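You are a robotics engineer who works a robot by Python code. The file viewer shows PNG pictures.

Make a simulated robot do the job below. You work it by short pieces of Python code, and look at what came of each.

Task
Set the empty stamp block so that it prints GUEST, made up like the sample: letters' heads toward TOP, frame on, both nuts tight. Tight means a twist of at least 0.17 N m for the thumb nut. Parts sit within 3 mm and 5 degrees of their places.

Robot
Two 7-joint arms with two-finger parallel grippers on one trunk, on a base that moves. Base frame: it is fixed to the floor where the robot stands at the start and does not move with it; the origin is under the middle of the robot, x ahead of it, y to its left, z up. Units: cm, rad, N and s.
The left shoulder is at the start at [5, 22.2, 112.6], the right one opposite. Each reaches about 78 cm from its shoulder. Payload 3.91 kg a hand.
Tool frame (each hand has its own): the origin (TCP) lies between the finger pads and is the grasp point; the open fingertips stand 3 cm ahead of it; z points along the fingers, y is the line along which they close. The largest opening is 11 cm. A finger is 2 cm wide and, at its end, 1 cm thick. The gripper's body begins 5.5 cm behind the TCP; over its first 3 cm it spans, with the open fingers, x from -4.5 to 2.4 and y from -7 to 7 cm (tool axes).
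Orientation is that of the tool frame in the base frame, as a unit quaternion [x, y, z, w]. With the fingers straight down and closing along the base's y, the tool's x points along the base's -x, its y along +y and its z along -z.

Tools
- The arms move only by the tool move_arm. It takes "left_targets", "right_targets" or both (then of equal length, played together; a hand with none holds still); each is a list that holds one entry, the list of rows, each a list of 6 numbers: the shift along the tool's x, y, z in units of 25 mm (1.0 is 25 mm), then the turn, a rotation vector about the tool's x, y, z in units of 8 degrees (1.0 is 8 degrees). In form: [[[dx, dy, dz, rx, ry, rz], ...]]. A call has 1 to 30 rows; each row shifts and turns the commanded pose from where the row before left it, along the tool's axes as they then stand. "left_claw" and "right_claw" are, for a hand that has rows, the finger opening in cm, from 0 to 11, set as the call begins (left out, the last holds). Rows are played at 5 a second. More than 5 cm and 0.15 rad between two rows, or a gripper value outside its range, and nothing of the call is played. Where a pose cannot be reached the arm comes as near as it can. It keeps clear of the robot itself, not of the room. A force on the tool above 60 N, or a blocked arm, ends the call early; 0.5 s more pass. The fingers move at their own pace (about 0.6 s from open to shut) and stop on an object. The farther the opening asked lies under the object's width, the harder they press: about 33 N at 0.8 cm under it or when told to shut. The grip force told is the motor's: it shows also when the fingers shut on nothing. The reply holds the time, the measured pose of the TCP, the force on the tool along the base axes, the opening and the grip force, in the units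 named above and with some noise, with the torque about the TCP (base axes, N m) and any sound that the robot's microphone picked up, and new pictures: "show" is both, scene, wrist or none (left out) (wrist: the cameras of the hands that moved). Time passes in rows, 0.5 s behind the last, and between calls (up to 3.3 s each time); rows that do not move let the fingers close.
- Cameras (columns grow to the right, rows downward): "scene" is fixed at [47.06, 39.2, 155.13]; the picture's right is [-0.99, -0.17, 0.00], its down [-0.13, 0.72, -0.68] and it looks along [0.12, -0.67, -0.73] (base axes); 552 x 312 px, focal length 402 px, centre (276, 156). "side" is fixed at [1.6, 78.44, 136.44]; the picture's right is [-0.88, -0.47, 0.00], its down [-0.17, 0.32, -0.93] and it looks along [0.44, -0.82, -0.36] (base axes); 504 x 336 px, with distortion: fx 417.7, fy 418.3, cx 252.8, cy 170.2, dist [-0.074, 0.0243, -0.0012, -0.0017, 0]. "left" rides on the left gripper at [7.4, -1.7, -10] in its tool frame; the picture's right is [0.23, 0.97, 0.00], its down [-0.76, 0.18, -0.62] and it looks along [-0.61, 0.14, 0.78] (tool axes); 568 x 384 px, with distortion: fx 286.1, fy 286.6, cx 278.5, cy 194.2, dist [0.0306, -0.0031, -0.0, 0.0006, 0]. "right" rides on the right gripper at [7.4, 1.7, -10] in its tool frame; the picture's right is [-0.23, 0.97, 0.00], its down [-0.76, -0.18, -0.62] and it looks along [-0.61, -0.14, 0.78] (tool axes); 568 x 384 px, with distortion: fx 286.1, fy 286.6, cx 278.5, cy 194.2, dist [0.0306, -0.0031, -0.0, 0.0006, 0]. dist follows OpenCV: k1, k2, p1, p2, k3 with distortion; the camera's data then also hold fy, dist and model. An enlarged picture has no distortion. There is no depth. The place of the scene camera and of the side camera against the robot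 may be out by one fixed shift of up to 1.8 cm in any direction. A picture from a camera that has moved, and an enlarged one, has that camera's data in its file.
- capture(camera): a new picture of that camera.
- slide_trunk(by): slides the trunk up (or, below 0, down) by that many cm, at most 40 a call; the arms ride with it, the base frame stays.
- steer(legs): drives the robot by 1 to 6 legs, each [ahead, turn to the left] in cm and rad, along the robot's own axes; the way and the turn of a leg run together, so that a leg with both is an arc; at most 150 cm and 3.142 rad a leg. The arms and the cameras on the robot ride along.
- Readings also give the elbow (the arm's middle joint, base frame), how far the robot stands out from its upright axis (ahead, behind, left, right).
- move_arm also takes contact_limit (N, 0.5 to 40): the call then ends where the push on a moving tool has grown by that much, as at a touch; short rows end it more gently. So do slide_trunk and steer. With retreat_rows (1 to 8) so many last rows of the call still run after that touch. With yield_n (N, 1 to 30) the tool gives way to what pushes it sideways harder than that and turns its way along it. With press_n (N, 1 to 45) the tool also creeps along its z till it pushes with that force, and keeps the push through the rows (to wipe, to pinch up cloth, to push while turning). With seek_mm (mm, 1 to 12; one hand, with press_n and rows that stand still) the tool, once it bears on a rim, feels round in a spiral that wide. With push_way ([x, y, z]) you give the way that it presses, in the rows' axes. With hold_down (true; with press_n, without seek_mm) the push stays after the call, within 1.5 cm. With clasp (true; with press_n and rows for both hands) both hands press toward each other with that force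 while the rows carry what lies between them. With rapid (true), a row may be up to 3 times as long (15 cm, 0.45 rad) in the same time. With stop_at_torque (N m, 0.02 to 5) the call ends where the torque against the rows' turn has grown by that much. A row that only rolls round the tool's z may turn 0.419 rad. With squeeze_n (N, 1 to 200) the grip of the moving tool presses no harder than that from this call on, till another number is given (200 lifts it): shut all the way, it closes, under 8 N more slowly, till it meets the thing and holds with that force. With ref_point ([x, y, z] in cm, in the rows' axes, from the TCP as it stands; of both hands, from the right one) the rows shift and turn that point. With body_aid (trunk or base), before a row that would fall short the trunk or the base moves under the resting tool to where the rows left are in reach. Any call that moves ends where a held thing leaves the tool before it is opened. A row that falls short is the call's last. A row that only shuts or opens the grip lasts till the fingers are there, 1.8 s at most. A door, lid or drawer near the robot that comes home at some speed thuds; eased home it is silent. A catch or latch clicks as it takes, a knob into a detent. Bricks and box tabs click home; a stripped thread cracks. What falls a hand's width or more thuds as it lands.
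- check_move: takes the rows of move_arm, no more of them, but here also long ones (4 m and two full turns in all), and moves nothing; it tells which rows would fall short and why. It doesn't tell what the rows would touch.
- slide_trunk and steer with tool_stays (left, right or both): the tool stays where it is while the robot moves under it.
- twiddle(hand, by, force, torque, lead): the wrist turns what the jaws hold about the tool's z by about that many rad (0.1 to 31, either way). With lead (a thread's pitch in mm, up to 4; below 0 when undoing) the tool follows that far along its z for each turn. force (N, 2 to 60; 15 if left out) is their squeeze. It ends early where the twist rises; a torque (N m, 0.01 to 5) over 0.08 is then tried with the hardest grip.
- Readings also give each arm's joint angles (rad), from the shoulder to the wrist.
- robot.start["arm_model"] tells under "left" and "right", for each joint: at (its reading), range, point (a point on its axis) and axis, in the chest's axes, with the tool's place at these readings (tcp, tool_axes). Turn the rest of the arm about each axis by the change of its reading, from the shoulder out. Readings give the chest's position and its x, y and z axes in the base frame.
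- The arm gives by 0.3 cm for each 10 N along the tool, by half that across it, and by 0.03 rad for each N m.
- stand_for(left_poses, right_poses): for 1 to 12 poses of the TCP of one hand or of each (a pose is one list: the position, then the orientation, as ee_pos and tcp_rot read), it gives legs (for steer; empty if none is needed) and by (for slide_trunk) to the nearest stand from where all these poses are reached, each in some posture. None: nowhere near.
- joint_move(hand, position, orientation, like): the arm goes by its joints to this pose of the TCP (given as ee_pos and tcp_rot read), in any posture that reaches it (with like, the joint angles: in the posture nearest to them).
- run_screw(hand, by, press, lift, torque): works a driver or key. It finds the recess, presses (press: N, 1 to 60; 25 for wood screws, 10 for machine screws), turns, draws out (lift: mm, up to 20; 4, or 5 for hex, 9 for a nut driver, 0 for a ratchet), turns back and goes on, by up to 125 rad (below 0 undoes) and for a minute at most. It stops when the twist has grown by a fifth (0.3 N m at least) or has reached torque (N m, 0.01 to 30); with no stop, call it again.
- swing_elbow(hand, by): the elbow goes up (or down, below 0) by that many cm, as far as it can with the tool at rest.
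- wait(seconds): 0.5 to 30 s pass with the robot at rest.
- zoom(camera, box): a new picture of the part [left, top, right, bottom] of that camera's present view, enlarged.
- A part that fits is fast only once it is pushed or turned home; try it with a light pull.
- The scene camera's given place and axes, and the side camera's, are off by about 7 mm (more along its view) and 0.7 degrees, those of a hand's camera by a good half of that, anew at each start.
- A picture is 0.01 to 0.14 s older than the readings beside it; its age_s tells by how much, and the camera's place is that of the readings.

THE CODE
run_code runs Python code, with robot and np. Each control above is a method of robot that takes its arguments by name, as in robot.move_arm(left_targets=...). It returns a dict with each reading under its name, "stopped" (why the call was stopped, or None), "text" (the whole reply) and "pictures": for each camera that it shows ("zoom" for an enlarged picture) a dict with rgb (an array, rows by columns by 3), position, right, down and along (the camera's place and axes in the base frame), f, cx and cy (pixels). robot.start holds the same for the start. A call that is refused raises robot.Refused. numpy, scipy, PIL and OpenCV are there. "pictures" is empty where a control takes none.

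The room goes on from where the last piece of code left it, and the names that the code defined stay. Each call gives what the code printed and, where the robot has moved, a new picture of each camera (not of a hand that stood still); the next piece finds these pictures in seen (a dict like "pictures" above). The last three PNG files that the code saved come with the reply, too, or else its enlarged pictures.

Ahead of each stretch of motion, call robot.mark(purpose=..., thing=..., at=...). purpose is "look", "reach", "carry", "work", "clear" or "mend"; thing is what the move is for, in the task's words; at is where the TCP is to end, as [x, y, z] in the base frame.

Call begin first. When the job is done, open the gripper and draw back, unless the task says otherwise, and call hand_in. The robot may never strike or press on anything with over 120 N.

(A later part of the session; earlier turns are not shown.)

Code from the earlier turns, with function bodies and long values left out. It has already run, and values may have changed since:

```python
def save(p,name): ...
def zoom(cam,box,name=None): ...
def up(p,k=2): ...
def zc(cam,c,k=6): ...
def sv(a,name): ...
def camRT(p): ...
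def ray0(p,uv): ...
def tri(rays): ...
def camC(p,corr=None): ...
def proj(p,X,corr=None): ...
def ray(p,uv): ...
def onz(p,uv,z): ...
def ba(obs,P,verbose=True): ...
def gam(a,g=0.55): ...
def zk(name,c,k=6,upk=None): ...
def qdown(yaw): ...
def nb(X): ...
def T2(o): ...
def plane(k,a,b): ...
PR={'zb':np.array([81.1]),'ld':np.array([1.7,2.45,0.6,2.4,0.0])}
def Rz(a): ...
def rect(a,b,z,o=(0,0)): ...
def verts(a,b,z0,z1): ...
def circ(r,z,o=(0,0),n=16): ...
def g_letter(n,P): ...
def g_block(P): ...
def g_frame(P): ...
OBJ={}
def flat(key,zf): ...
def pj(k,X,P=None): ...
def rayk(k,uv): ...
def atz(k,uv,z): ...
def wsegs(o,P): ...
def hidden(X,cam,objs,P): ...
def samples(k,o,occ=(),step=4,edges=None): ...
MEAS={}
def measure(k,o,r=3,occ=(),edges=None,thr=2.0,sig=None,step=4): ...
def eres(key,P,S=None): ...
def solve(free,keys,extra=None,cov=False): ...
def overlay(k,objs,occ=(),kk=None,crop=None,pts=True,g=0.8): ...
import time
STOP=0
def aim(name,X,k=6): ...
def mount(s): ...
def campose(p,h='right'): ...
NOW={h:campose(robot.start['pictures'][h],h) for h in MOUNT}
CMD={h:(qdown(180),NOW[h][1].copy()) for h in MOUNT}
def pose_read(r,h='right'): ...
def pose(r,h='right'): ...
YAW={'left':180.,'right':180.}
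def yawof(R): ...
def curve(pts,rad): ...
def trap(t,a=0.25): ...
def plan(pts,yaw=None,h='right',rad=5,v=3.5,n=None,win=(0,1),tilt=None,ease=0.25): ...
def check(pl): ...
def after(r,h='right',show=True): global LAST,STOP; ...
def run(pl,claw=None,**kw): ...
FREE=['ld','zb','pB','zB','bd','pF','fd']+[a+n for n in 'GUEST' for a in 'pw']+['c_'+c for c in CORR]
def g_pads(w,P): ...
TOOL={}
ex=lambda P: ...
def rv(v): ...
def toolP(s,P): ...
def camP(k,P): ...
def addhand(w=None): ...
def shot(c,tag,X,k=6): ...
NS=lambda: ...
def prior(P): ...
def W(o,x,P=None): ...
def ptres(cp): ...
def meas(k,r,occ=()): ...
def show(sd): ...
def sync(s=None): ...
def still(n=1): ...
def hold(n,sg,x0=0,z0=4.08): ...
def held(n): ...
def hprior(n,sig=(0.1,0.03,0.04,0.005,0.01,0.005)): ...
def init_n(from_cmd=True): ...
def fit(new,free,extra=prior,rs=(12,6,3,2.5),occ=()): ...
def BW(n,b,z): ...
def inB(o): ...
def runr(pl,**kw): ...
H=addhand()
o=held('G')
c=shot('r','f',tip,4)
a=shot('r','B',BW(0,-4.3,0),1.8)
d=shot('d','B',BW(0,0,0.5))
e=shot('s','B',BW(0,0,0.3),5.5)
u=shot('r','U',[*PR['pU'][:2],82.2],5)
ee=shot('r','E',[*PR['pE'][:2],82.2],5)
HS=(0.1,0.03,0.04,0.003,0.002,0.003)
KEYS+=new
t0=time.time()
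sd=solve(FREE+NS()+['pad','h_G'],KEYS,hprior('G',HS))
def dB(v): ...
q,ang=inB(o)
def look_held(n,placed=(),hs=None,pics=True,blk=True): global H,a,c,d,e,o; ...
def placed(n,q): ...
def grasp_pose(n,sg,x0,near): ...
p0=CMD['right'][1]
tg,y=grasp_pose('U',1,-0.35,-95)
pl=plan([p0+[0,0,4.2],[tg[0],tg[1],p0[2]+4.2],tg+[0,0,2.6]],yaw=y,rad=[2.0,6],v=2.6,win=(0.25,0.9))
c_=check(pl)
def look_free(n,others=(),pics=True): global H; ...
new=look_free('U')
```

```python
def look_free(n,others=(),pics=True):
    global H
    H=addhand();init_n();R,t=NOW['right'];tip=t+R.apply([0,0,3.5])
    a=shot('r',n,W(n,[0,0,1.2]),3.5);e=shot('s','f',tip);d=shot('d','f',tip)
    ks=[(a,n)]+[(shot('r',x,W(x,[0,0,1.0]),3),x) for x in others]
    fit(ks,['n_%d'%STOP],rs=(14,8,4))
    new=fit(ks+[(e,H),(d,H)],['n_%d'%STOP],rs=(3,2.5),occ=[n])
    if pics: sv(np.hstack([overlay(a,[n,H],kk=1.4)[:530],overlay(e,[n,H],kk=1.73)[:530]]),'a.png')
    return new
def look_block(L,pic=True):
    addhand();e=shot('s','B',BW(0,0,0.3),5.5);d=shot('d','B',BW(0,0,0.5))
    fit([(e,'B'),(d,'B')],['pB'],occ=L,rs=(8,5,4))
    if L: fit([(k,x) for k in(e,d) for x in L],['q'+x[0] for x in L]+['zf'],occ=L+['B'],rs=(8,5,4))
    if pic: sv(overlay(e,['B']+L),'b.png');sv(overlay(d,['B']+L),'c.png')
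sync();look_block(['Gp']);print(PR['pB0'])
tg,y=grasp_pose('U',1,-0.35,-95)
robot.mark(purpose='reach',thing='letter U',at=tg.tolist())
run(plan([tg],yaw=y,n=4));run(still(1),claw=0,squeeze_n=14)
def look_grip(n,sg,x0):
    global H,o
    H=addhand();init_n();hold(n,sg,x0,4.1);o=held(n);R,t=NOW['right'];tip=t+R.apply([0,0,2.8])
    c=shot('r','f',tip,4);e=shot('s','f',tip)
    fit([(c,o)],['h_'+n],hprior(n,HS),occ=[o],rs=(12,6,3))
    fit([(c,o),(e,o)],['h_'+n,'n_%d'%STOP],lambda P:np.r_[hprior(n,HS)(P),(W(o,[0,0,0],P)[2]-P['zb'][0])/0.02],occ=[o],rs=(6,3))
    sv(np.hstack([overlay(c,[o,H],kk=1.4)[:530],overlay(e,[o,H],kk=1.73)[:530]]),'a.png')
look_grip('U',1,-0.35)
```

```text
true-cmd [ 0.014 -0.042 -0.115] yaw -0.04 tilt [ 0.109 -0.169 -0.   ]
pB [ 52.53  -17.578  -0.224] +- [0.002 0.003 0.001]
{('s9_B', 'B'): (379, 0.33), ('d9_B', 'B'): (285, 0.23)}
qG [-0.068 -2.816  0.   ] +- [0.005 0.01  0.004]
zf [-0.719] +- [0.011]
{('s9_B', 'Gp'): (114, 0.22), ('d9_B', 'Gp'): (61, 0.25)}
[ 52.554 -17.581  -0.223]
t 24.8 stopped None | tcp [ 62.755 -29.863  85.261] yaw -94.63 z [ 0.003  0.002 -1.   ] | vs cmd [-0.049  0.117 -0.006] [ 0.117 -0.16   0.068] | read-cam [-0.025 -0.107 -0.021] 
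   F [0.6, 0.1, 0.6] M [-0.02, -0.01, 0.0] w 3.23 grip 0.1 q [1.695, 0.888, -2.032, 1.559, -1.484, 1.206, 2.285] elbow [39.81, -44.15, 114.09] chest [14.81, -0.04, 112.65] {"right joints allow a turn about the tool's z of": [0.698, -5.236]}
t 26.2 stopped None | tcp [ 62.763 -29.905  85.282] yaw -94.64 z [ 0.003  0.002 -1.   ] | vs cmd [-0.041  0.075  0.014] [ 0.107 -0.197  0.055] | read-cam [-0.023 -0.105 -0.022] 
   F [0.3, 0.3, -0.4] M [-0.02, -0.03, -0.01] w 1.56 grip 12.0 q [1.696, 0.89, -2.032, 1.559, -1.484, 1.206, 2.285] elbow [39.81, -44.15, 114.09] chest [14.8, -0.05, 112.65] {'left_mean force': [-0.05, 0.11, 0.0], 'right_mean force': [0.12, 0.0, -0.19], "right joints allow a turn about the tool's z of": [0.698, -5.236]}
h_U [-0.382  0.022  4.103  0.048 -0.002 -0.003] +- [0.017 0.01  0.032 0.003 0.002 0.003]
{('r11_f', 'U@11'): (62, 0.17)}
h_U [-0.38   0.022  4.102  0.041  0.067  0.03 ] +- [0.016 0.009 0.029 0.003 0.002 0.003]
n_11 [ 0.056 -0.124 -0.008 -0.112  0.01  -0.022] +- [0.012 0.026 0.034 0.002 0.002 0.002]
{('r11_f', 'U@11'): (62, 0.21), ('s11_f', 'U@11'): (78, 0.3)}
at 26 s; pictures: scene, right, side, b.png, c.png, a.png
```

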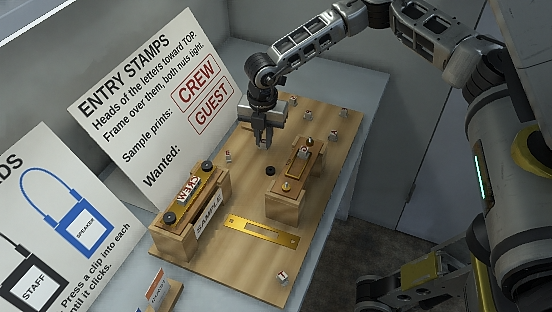

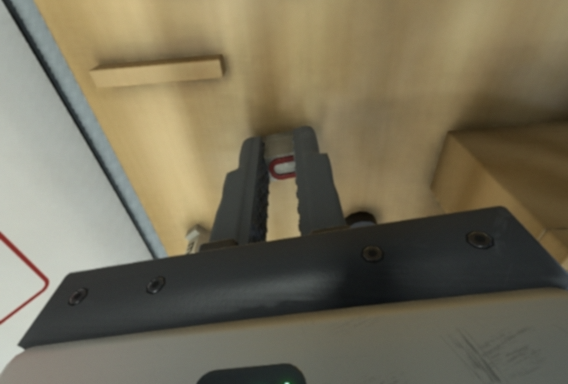

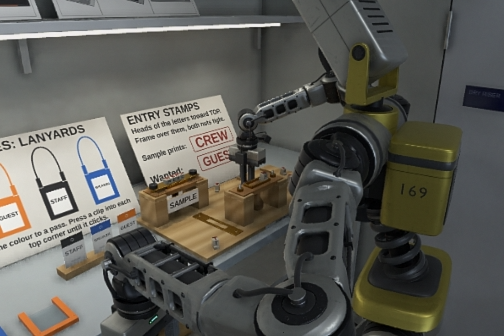

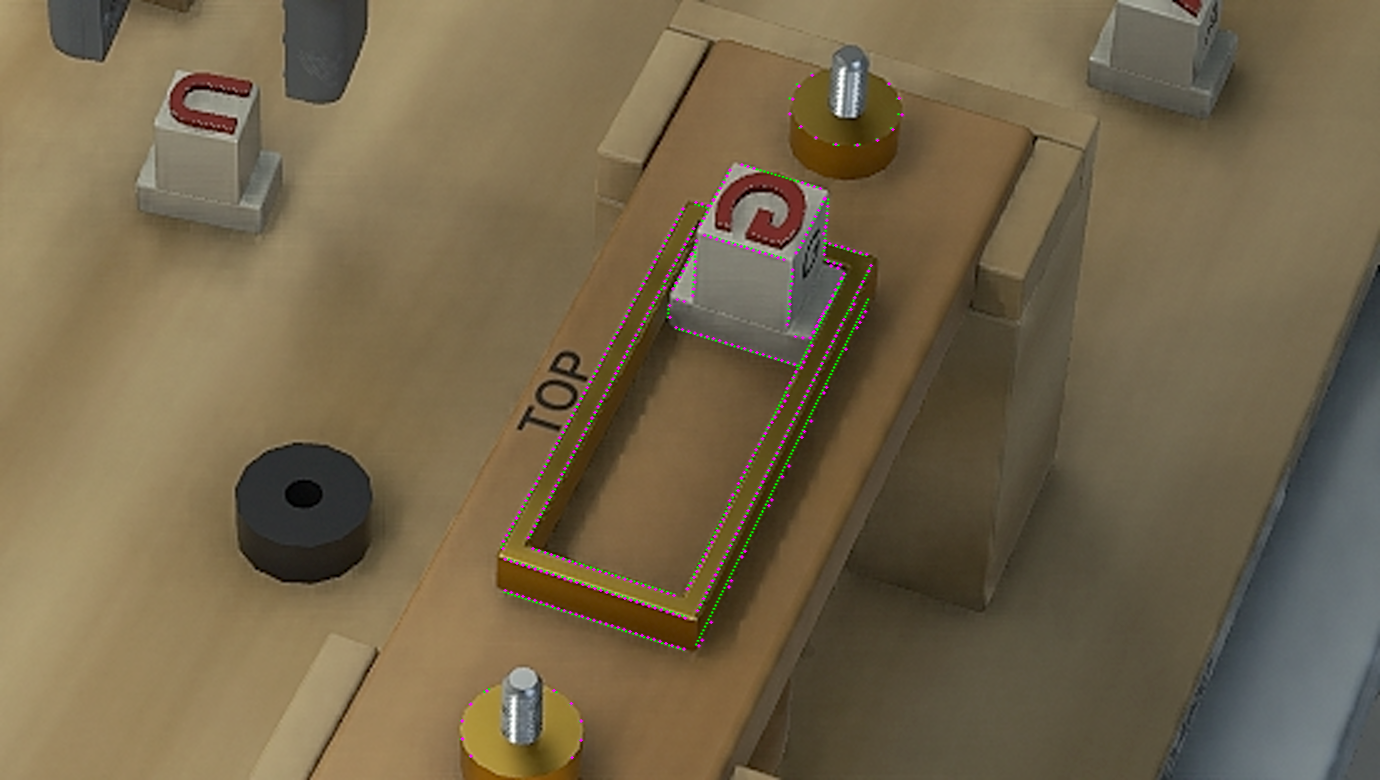

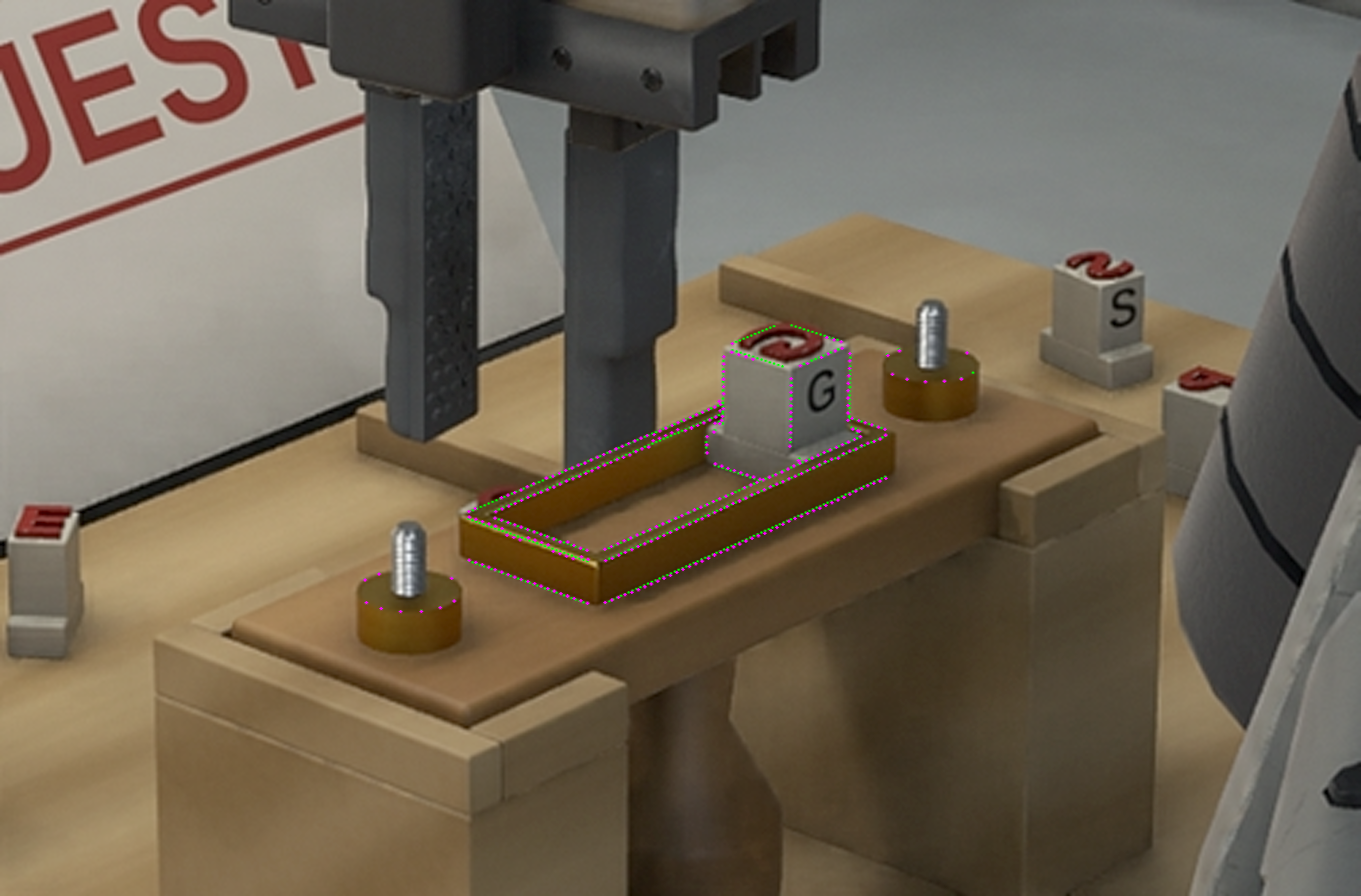

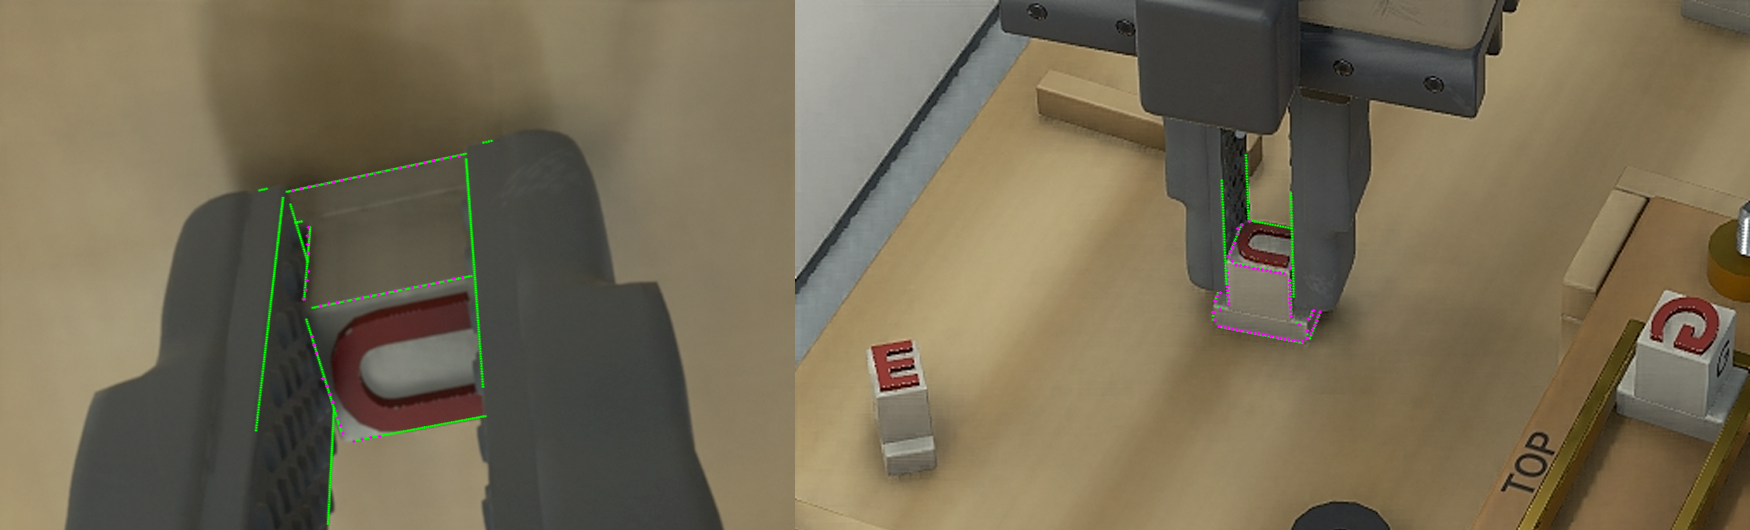

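```python
def tcp_for(n,q,y): return BW(*q)-qdown(y).apply(PR['h_'+n][:3])
def carry(n,bfin,y,gap=0.4,win=(0.08,0.9),L=()):
    sync();p0=CMD['right'][1];tg=tcp_for(n,[0,bfin+gap,0.4],y);via=tcp_for(n,[0,bfin+gap+0.2,3.8],y)
    pl=plan([[p0[0],p0[1],via[2]+0.5],via,tg],yaw=y,rad=[7,2.2],v=2.8,win=win,ease=0.28);c_=check(pl);print(len(pl['rows']),c_)
    assert c_.startswith('every')
    robot.mark(purpose='carry',thing='letter '+n,at=tcp_for(n,[0,bfin,-0.72],y).tolist())
    runr(pl);addhand();init_n();return look_held(n,L)
yB=np.degrees(PR['pB'][2])
carry('U',-1.265,yB+90,L=['Gp']);
```

```text
true-cmd [ 0.015 -0.049  0.006] yaw 0.03 tilt [-0.005 -0.186 -0.   ]
29 every row is in reach
t 32.2 stopped None | tcp [ 52.312 -17.831  95.437] yaw 76.92 z [-0.004 -0.    -1.   ] | vs cmd [-0.089  0.215  0.171] [-0.022  0.241 -0.253] | read-cam [-0.012 -0.009  0.003] 
   F [-0.3, 0.2, -0.3] M [-0.01, 0.01, -0.01] w 1.56 grip 12.0 q [1.838, 0.864, -1.824, 2.084, -1.44, 1.447, -0.157] elbow [39.64, -43.78, 117.35] chest [14.81, -0.04, 112.66] {"right joints allow a turn about the tool's z of": [3.142, -2.793]}
n_12 [ 0.084 -0.059  0.052 -0.028 -0.066 -0.063] +- [0.009 0.01  0.015 0.002 0.002 0.001]
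h_U [-0.413 -0.004  4.168  0.118 -0.101  0.043] +- [0.009 0.007 0.017 0.003 0.002 0.003]
{('r12_B', 'B'): (136, 0.41), ('r12_f', 'B'): (77, 0.33), ('r12_f', 'U@12'): (60, 0.28), ('d12_B', 'U@12'): (58, 0.35), ('s12_B', 'U@12'): (56, 0.2), ('r12_B', 'Gp'): (5, 1.5)}
in block (array([-0.079, -0.753,  0.558]), array([-0.188,  0.278, -0.359]))
at 32 s; pictures: scene, right, side, a.png, b.png, c.png
```

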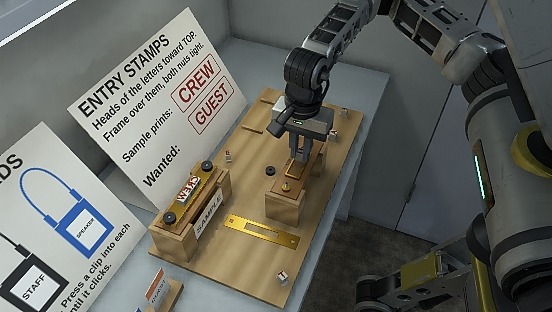

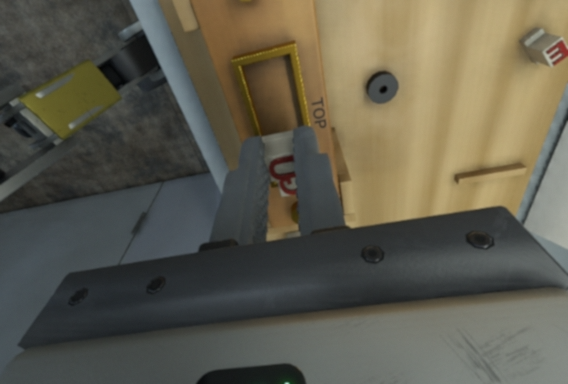

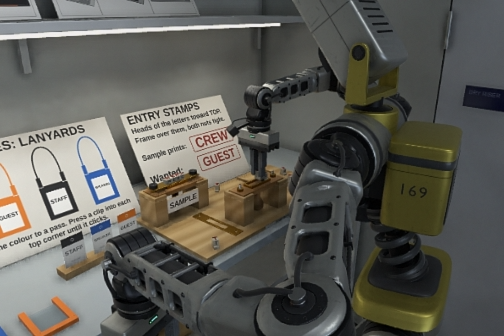

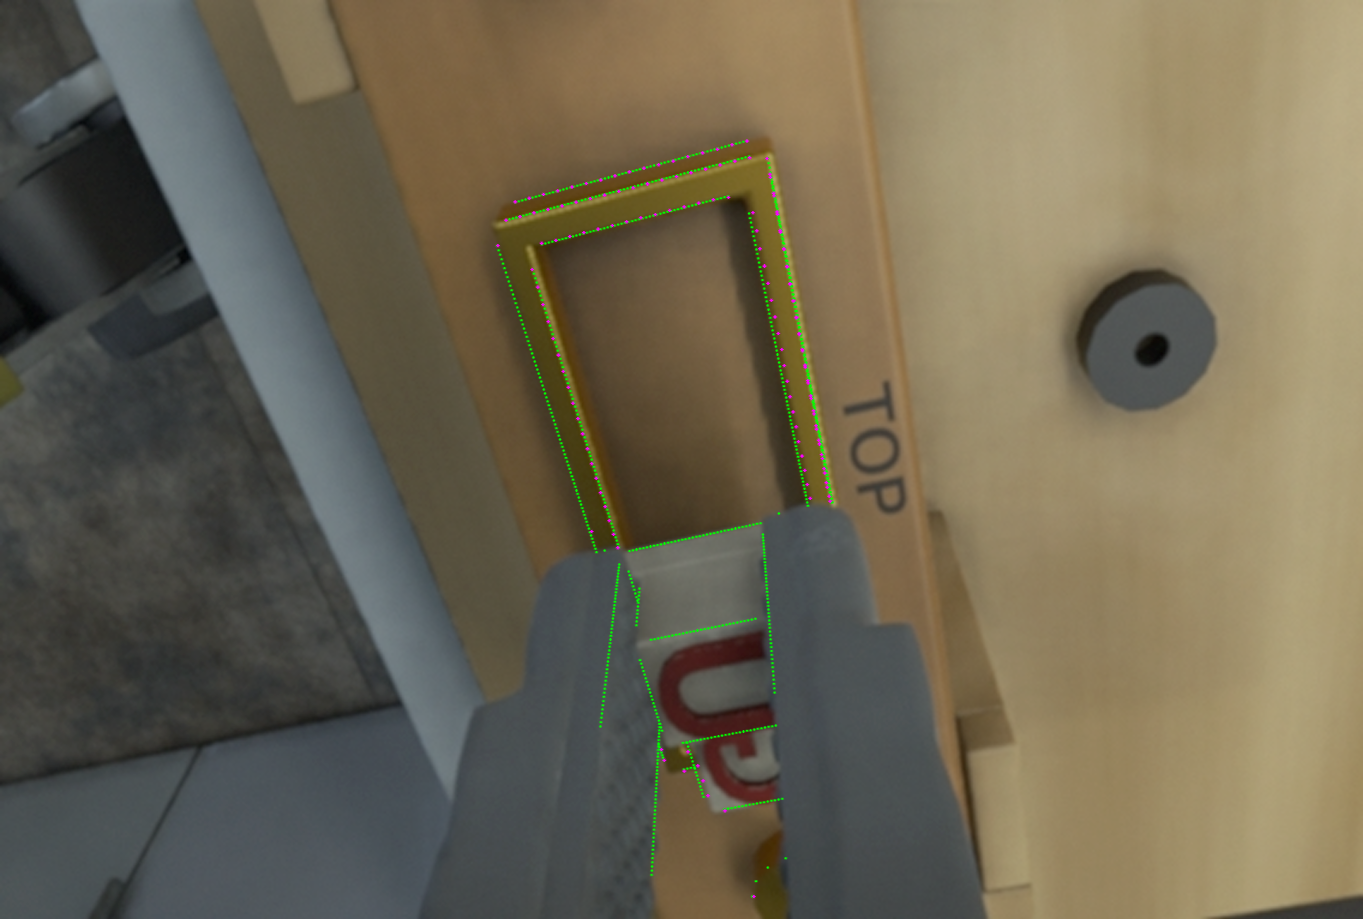

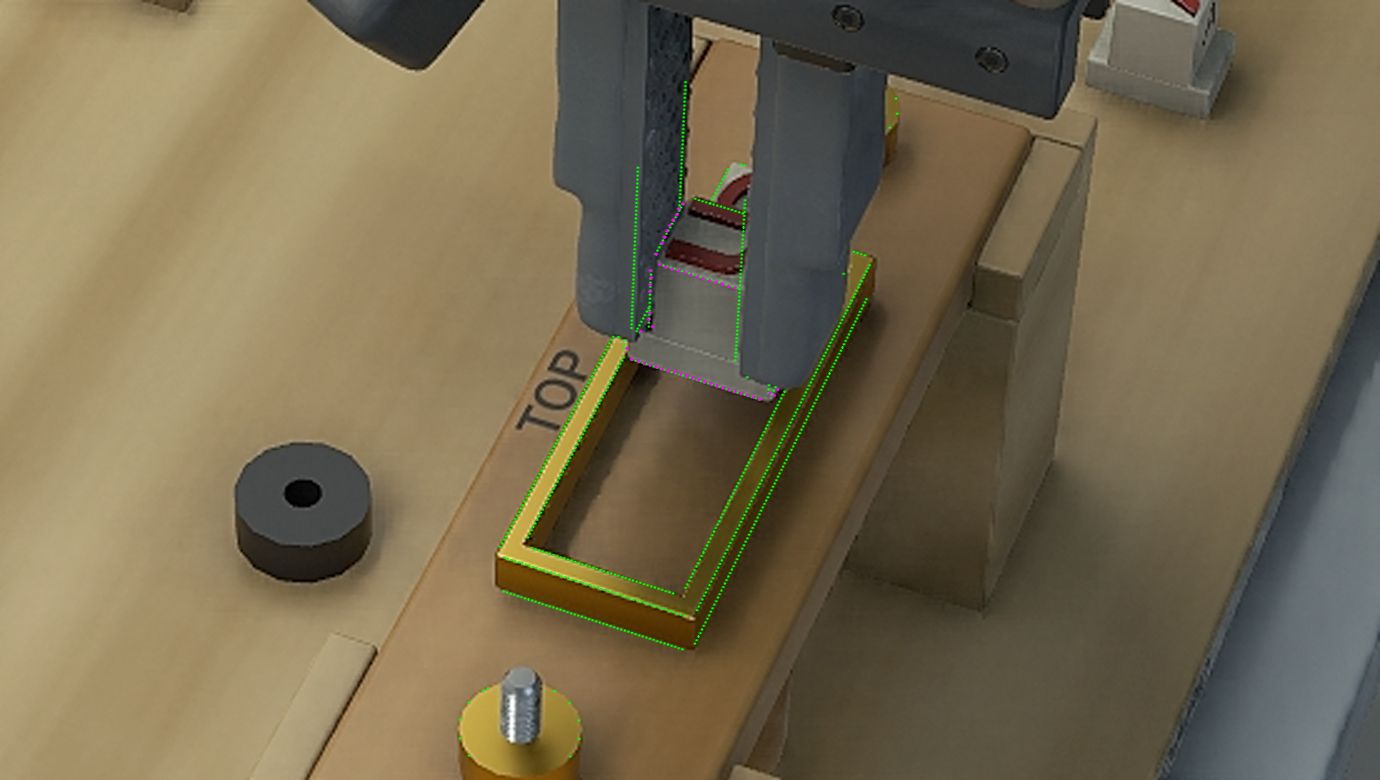

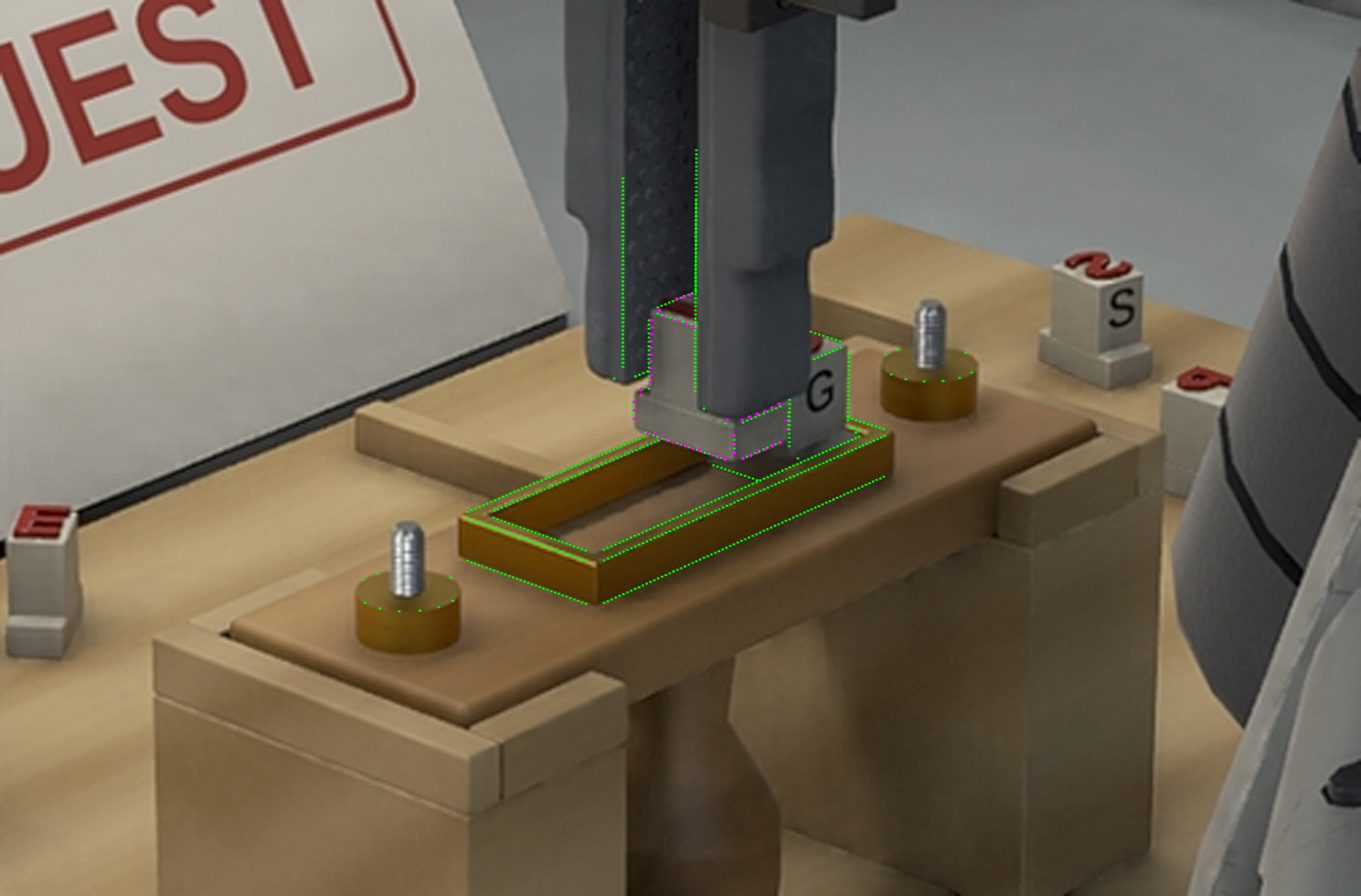

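```python
def insert(n,bfin,L,nfin=0.0,zfin=-0.66):
    sync();p0=CMD['right'][1];q,ang=inB(o);dn=nfin-q[0]
    pl=plan([p0+dB([dn,0,-0.2]),p0+dB([dn,0,zfin+0.08-q[2]]),p0+dB([dn,bfin-q[1],zfin-q[2]])],yaw=YAW['right']-ang[2],rad=[0.1,0.25],n=7)
    r=run(pl,contact_limit=4);look_held(n,L)
insert('U',-1.30,['Gp'])
```

```text
true-cmd [-0.005  0.156  0.223] yaw -0.32 tilt [-0.049  0.175 -0.   ]
t 34.0 stopped None | tcp [ 52.311 -18.394  94.182] yaw 77.44 z [-0.004  0.001 -1.   ] | vs cmd [-0.041  0.047 -0.089] [0.08  0.204 0.227] | read-cam [ 0.009 -0.016 -0.052] 
   F [0.0, 0.1, 0.7] M [-0.01, -0.03, 0.01] w 1.56 grip 13.1 q [1.813, 0.881, -1.838, 2.091, -1.471, 1.428, -0.175] elbow [39.64, -44.24, 117.21] chest [14.8, -0.04, 112.66] {"right joints allow a turn about the tool's z of": [3.142, -2.793]}
n_13 [ 0.046 -0.035  0.084 -0.098 -0.061 -0.079] +- [0.008 0.008 0.014 0.002 0.002 0.001]
h_U [-0.413 -0.002  4.163  0.013 -0.097  0.09 ] +- [0.009 0.007 0.016 0.003 0.002 0.003]
{('r13_B', 'B'): (146, 0.46), ('r13_f', 'B'): (73, 0.38), ('r13_f', 'U@13'): (62, 0.18), ('d13_B', 'U@13'): (42, 0.84), ('s13_B', 'U@13'): (55, 0.16), ('r13_B', 'Gp'): (8, 1.53)}
in block (array([ 0.01 , -1.285, -0.661]), array([-0.146,  0.148,  0.101]))
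at 34 s; pictures: scene, right, side, a.png, b.png, c.png
```

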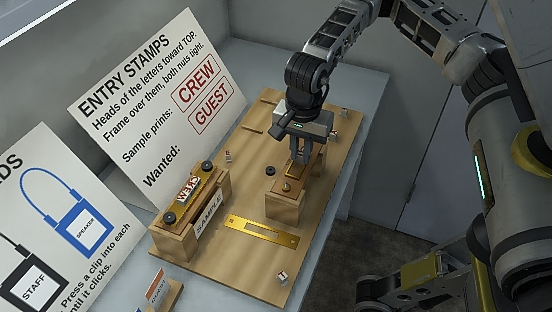

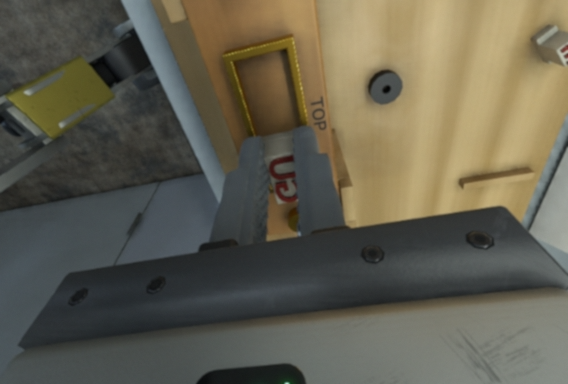

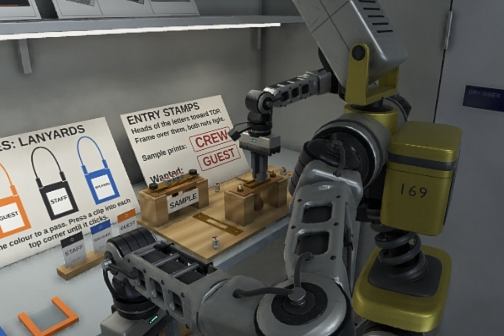

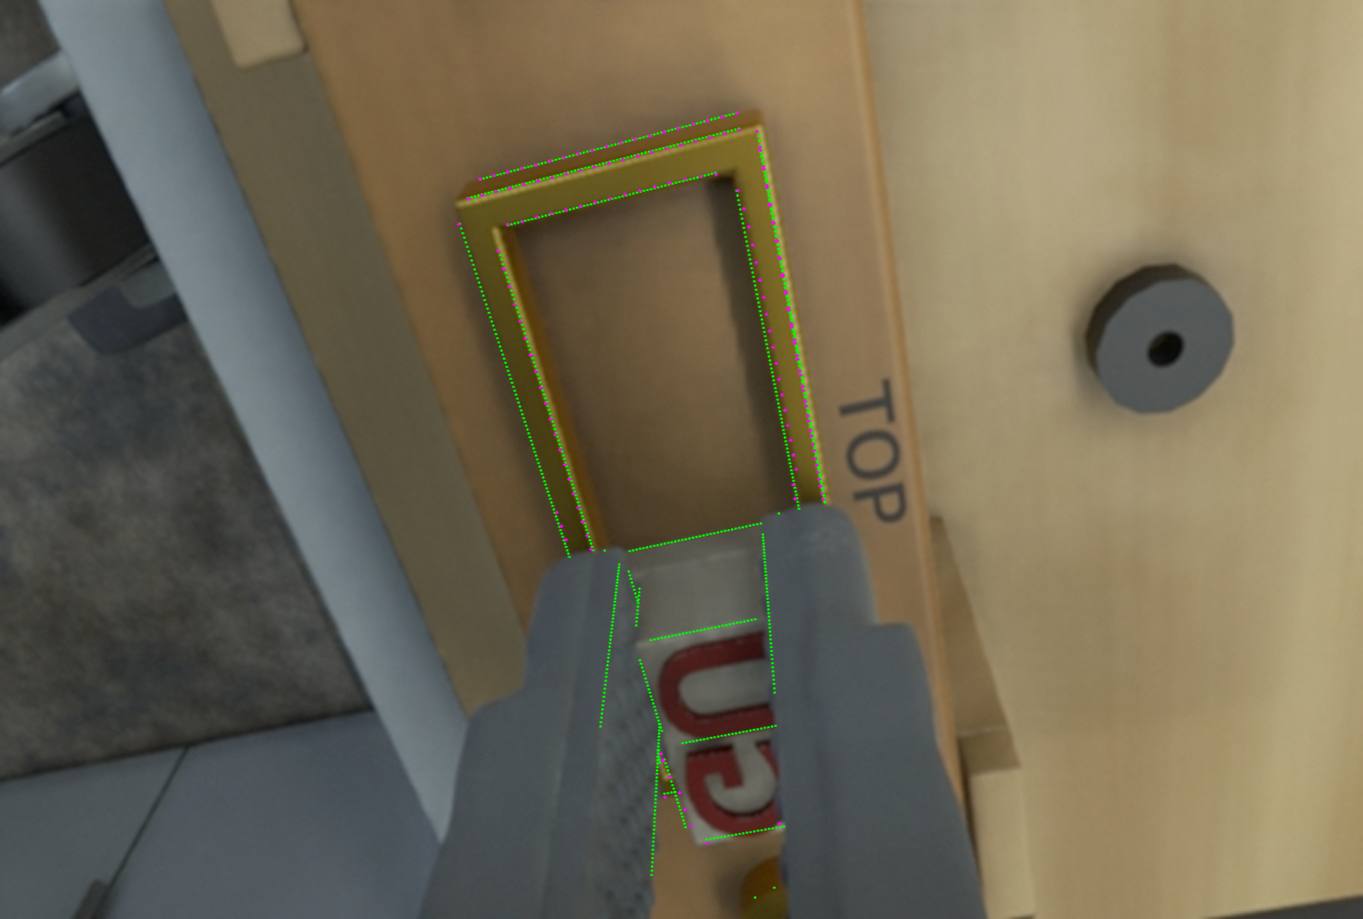

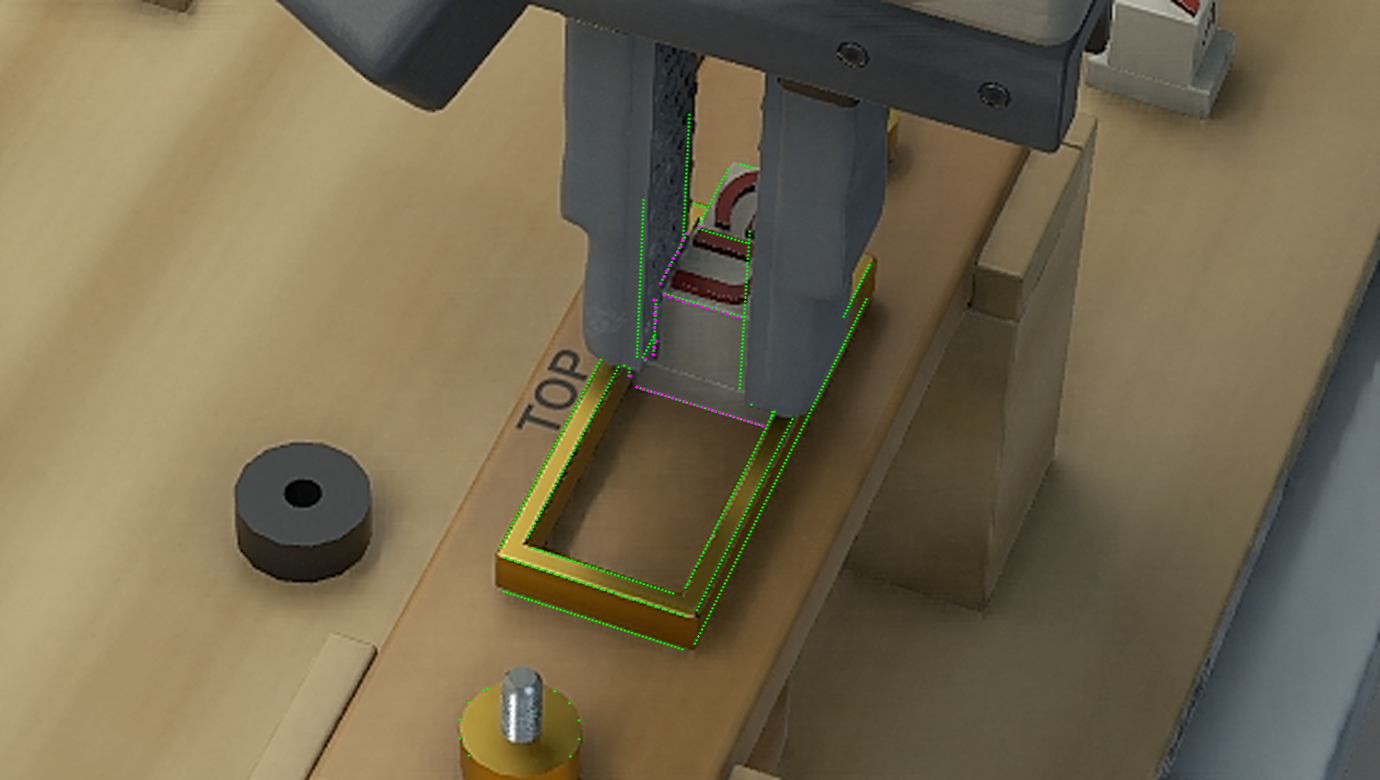

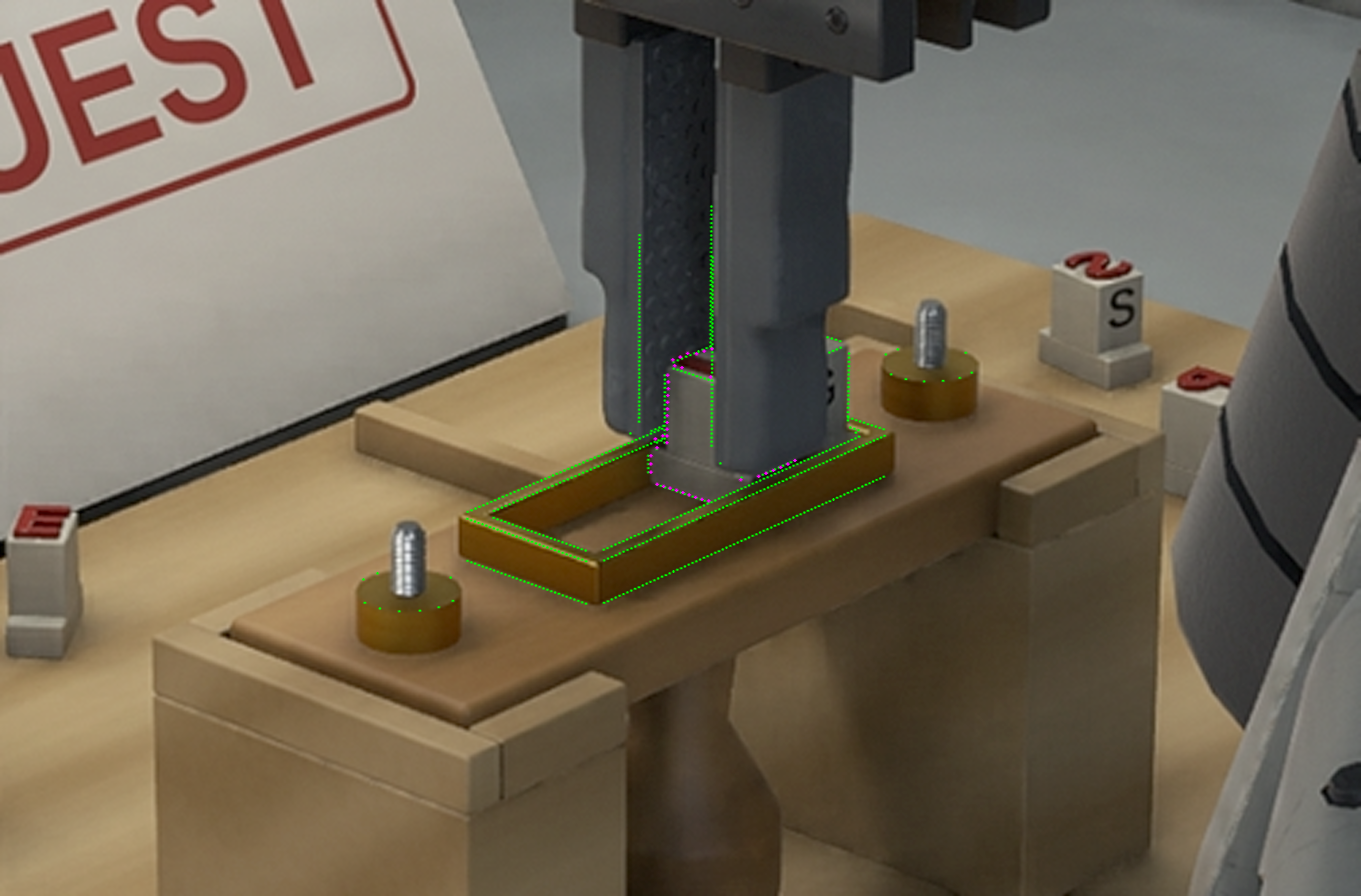

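```python
placed('U',inB(o)[0])
N2=atz('r2_E',(1096,466),PR['zb'][0]+1.0);N1=atz('s_mid',(923,609),PR['zb'][0]+1.0);print(N1,N2,nb(N1),nb(N2))
sync();p0=CMD['right'][1]
for sg,near in((1,200),(-1,20)):
    tg,y=grasp_pose('E',sg,-0.5*sg,near)
    print(y,'nut in tool',qdown(y).inv().apply(N2-tg),'body corners',[nb(tg+qdown(y).apply([i,j,-5.5])) for i in(-4.5,2.4) for j in(-7,7)])
    pl=plan([p0+[0,0,4.2],[tg[0],tg[1],p0[2]+4.2],tg+[0,0,2.6]],yaw=y,rad=[2.0,6],v=2.6,win=(0.2,0.9));c_=check(pl);print(len(pl['rows']),c_)
```

```text
[ 59.586 -21.954  82.168] [ 72.074 -19.308  82.168] [62.987 -8.073 82.168] [74.566 -2.701 82.168]
true-cmd [ 0.005  0.012 -0.005] yaw 0.15 tilt [-0.018  0.143 -0.   ]
202.9758707409253 nut in tool [-3.789  3.876  3.1  ] body corners [array([ 81.519, -11.094,  90.768]), array([73.311,  0.246, 90.768]), array([ 75.93 , -15.14 ,  90.768]), array([67.721, -3.799, 90.768])]
25 every row is in reach
22.975870740925288 nut in tool [ 3.789 -3.876  3.1  ] body corners [array([66.02 , -5.031, 90.768]), array([ 74.229, -16.372,  90.768]), array([71.609, -0.985, 90.768]), array([ 79.818, -12.326,  90.768])]
16 every row is in reach
at 34 s; pictures: scene, side
```

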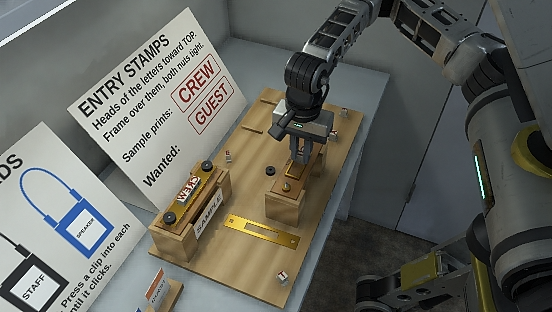

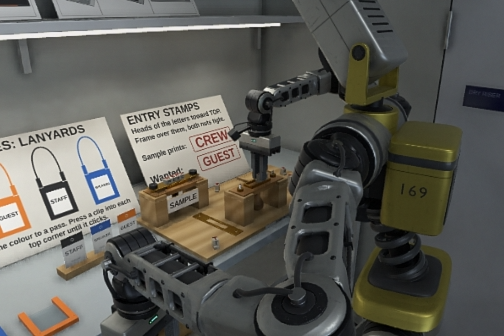

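```python
def release_reach(prev,n,sg,x0,near,L,win=(0.2,0.9)):
    p0=CMD['right'][1];tg,y=grasp_pose(n,sg,x0,near)
    pts=[p0+[0,0,4.4],[tg[0],tg[1],p0[2]+4.4]]
    c_=check(plan(pts+[tg],yaw=y,rad=[2.0,6],v=2.8,win=(win[0],0.8)));print(c_);assert c_.startswith('every')
    pl=plan(pts+[tg+[0,0,2.6]],yaw=y,rad=[2.0,6],v=2.8,win=win)
    robot.mark(purpose='clear',thing='letter '+prev,at=(p0+[0,0,3]).tolist())
    run(still(1),claw=3.2)
    robot.mark(purpose='reach',thing='letter '+n,at=tg.tolist())
    runr(pl);look_free(n);sync();look_block(L)
release_reach('U','E',1,-0.5,200,['Gp','Up'])
```

```text
every row is in reach
t 34.6 stopped None | tcp [ 52.313 -18.395  94.173] yaw 77.44 z [-0.003  0.001 -1.   ] | vs cmd [-0.044  0.033 -0.093] [0.072 0.196 0.082] | read-cam [ 0.007 -0.015 -0.053] 
   F [-0.3, 0.4, -0.5] M [0.01, 0.01, 0.02] w 3.24 grip 0.1 q [1.813, 0.881, -1.838, 2.091, -1.473, 1.428, -0.175] elbow [39.64, -44.24, 117.21] chest [14.8, -0.05, 112.66] {'left_mean force': [0.01, 0.06, 0.17], 'right_mean force': [-0.02, -0.17, 0.03], "right joints allow a turn about the tool's z of": [3.142, -2.793]}
t 40.0 stopped None | tcp [ 69.991 -24.279  87.787] yaw -156.51 z [ 0.001  0.001 -1.   ] | vs cmd [-0.108  0.077 -0.081] [ 0.075 -0.037  0.516] | read-cam [-0.031 -0.061 -0.147] 
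   F [-0.4, 0.7, 0.3] M [-0.01, 0.01, -0.02] w 3.24 grip 0.0 q [1.555, 0.614, -1.758, 1.19, -1.508, 1.384, -2.985] elbow [44.84, -37.7, 112.24] chest [14.8, -0.05, 112.68] {"right joints allow a turn about the tool's z of": [5.934, 0.0]}
n_15 [ 0.088 -0.068 -0.003  0.061 -0.006 -0.024] +- [0.025 0.011 0.046 0.002 0.002 0.002]
{('r15_E', 'E'): (87, 0.4)}
n_15 [ 0.118 -0.062 -0.062  0.07   0.005 -0.028] +- [0.015 0.011 0.021 0.002 0.002 0.002]
{('r15_E', 'E'): (87, 0.37), ('d15_f', 'H15'): (3, 0.22)}
true-cmd [ 0.01   0.015 -0.143] yaw 0.49 tilt [ 0.146 -0.032  0.   ]
pB [ 52.52  -17.586  -0.227] +- [0.002 0.003 0.001]
{('s15_B', 'B'): (399, 0.45), ('d15_B', 'B'): (270, 0.23)}
qG [-0.043 -2.81   0.001] +- [0.005 0.011 0.008]
qU [-0.061 -1.244 -0.001] +- [0.005 0.008 0.005]
zf [-0.706] +- [0.008]
{('s15_B', 'Gp'): (53, 0.28), ('s15_B', 'Up'): (104, 0.22), ('d15_B', 'Gp'): (26, 0.18), ('d15_B', 'Up'): (57, 0.29)}
at 40 s; pictures: scene, right, side, a.png, b.png, c.png
```

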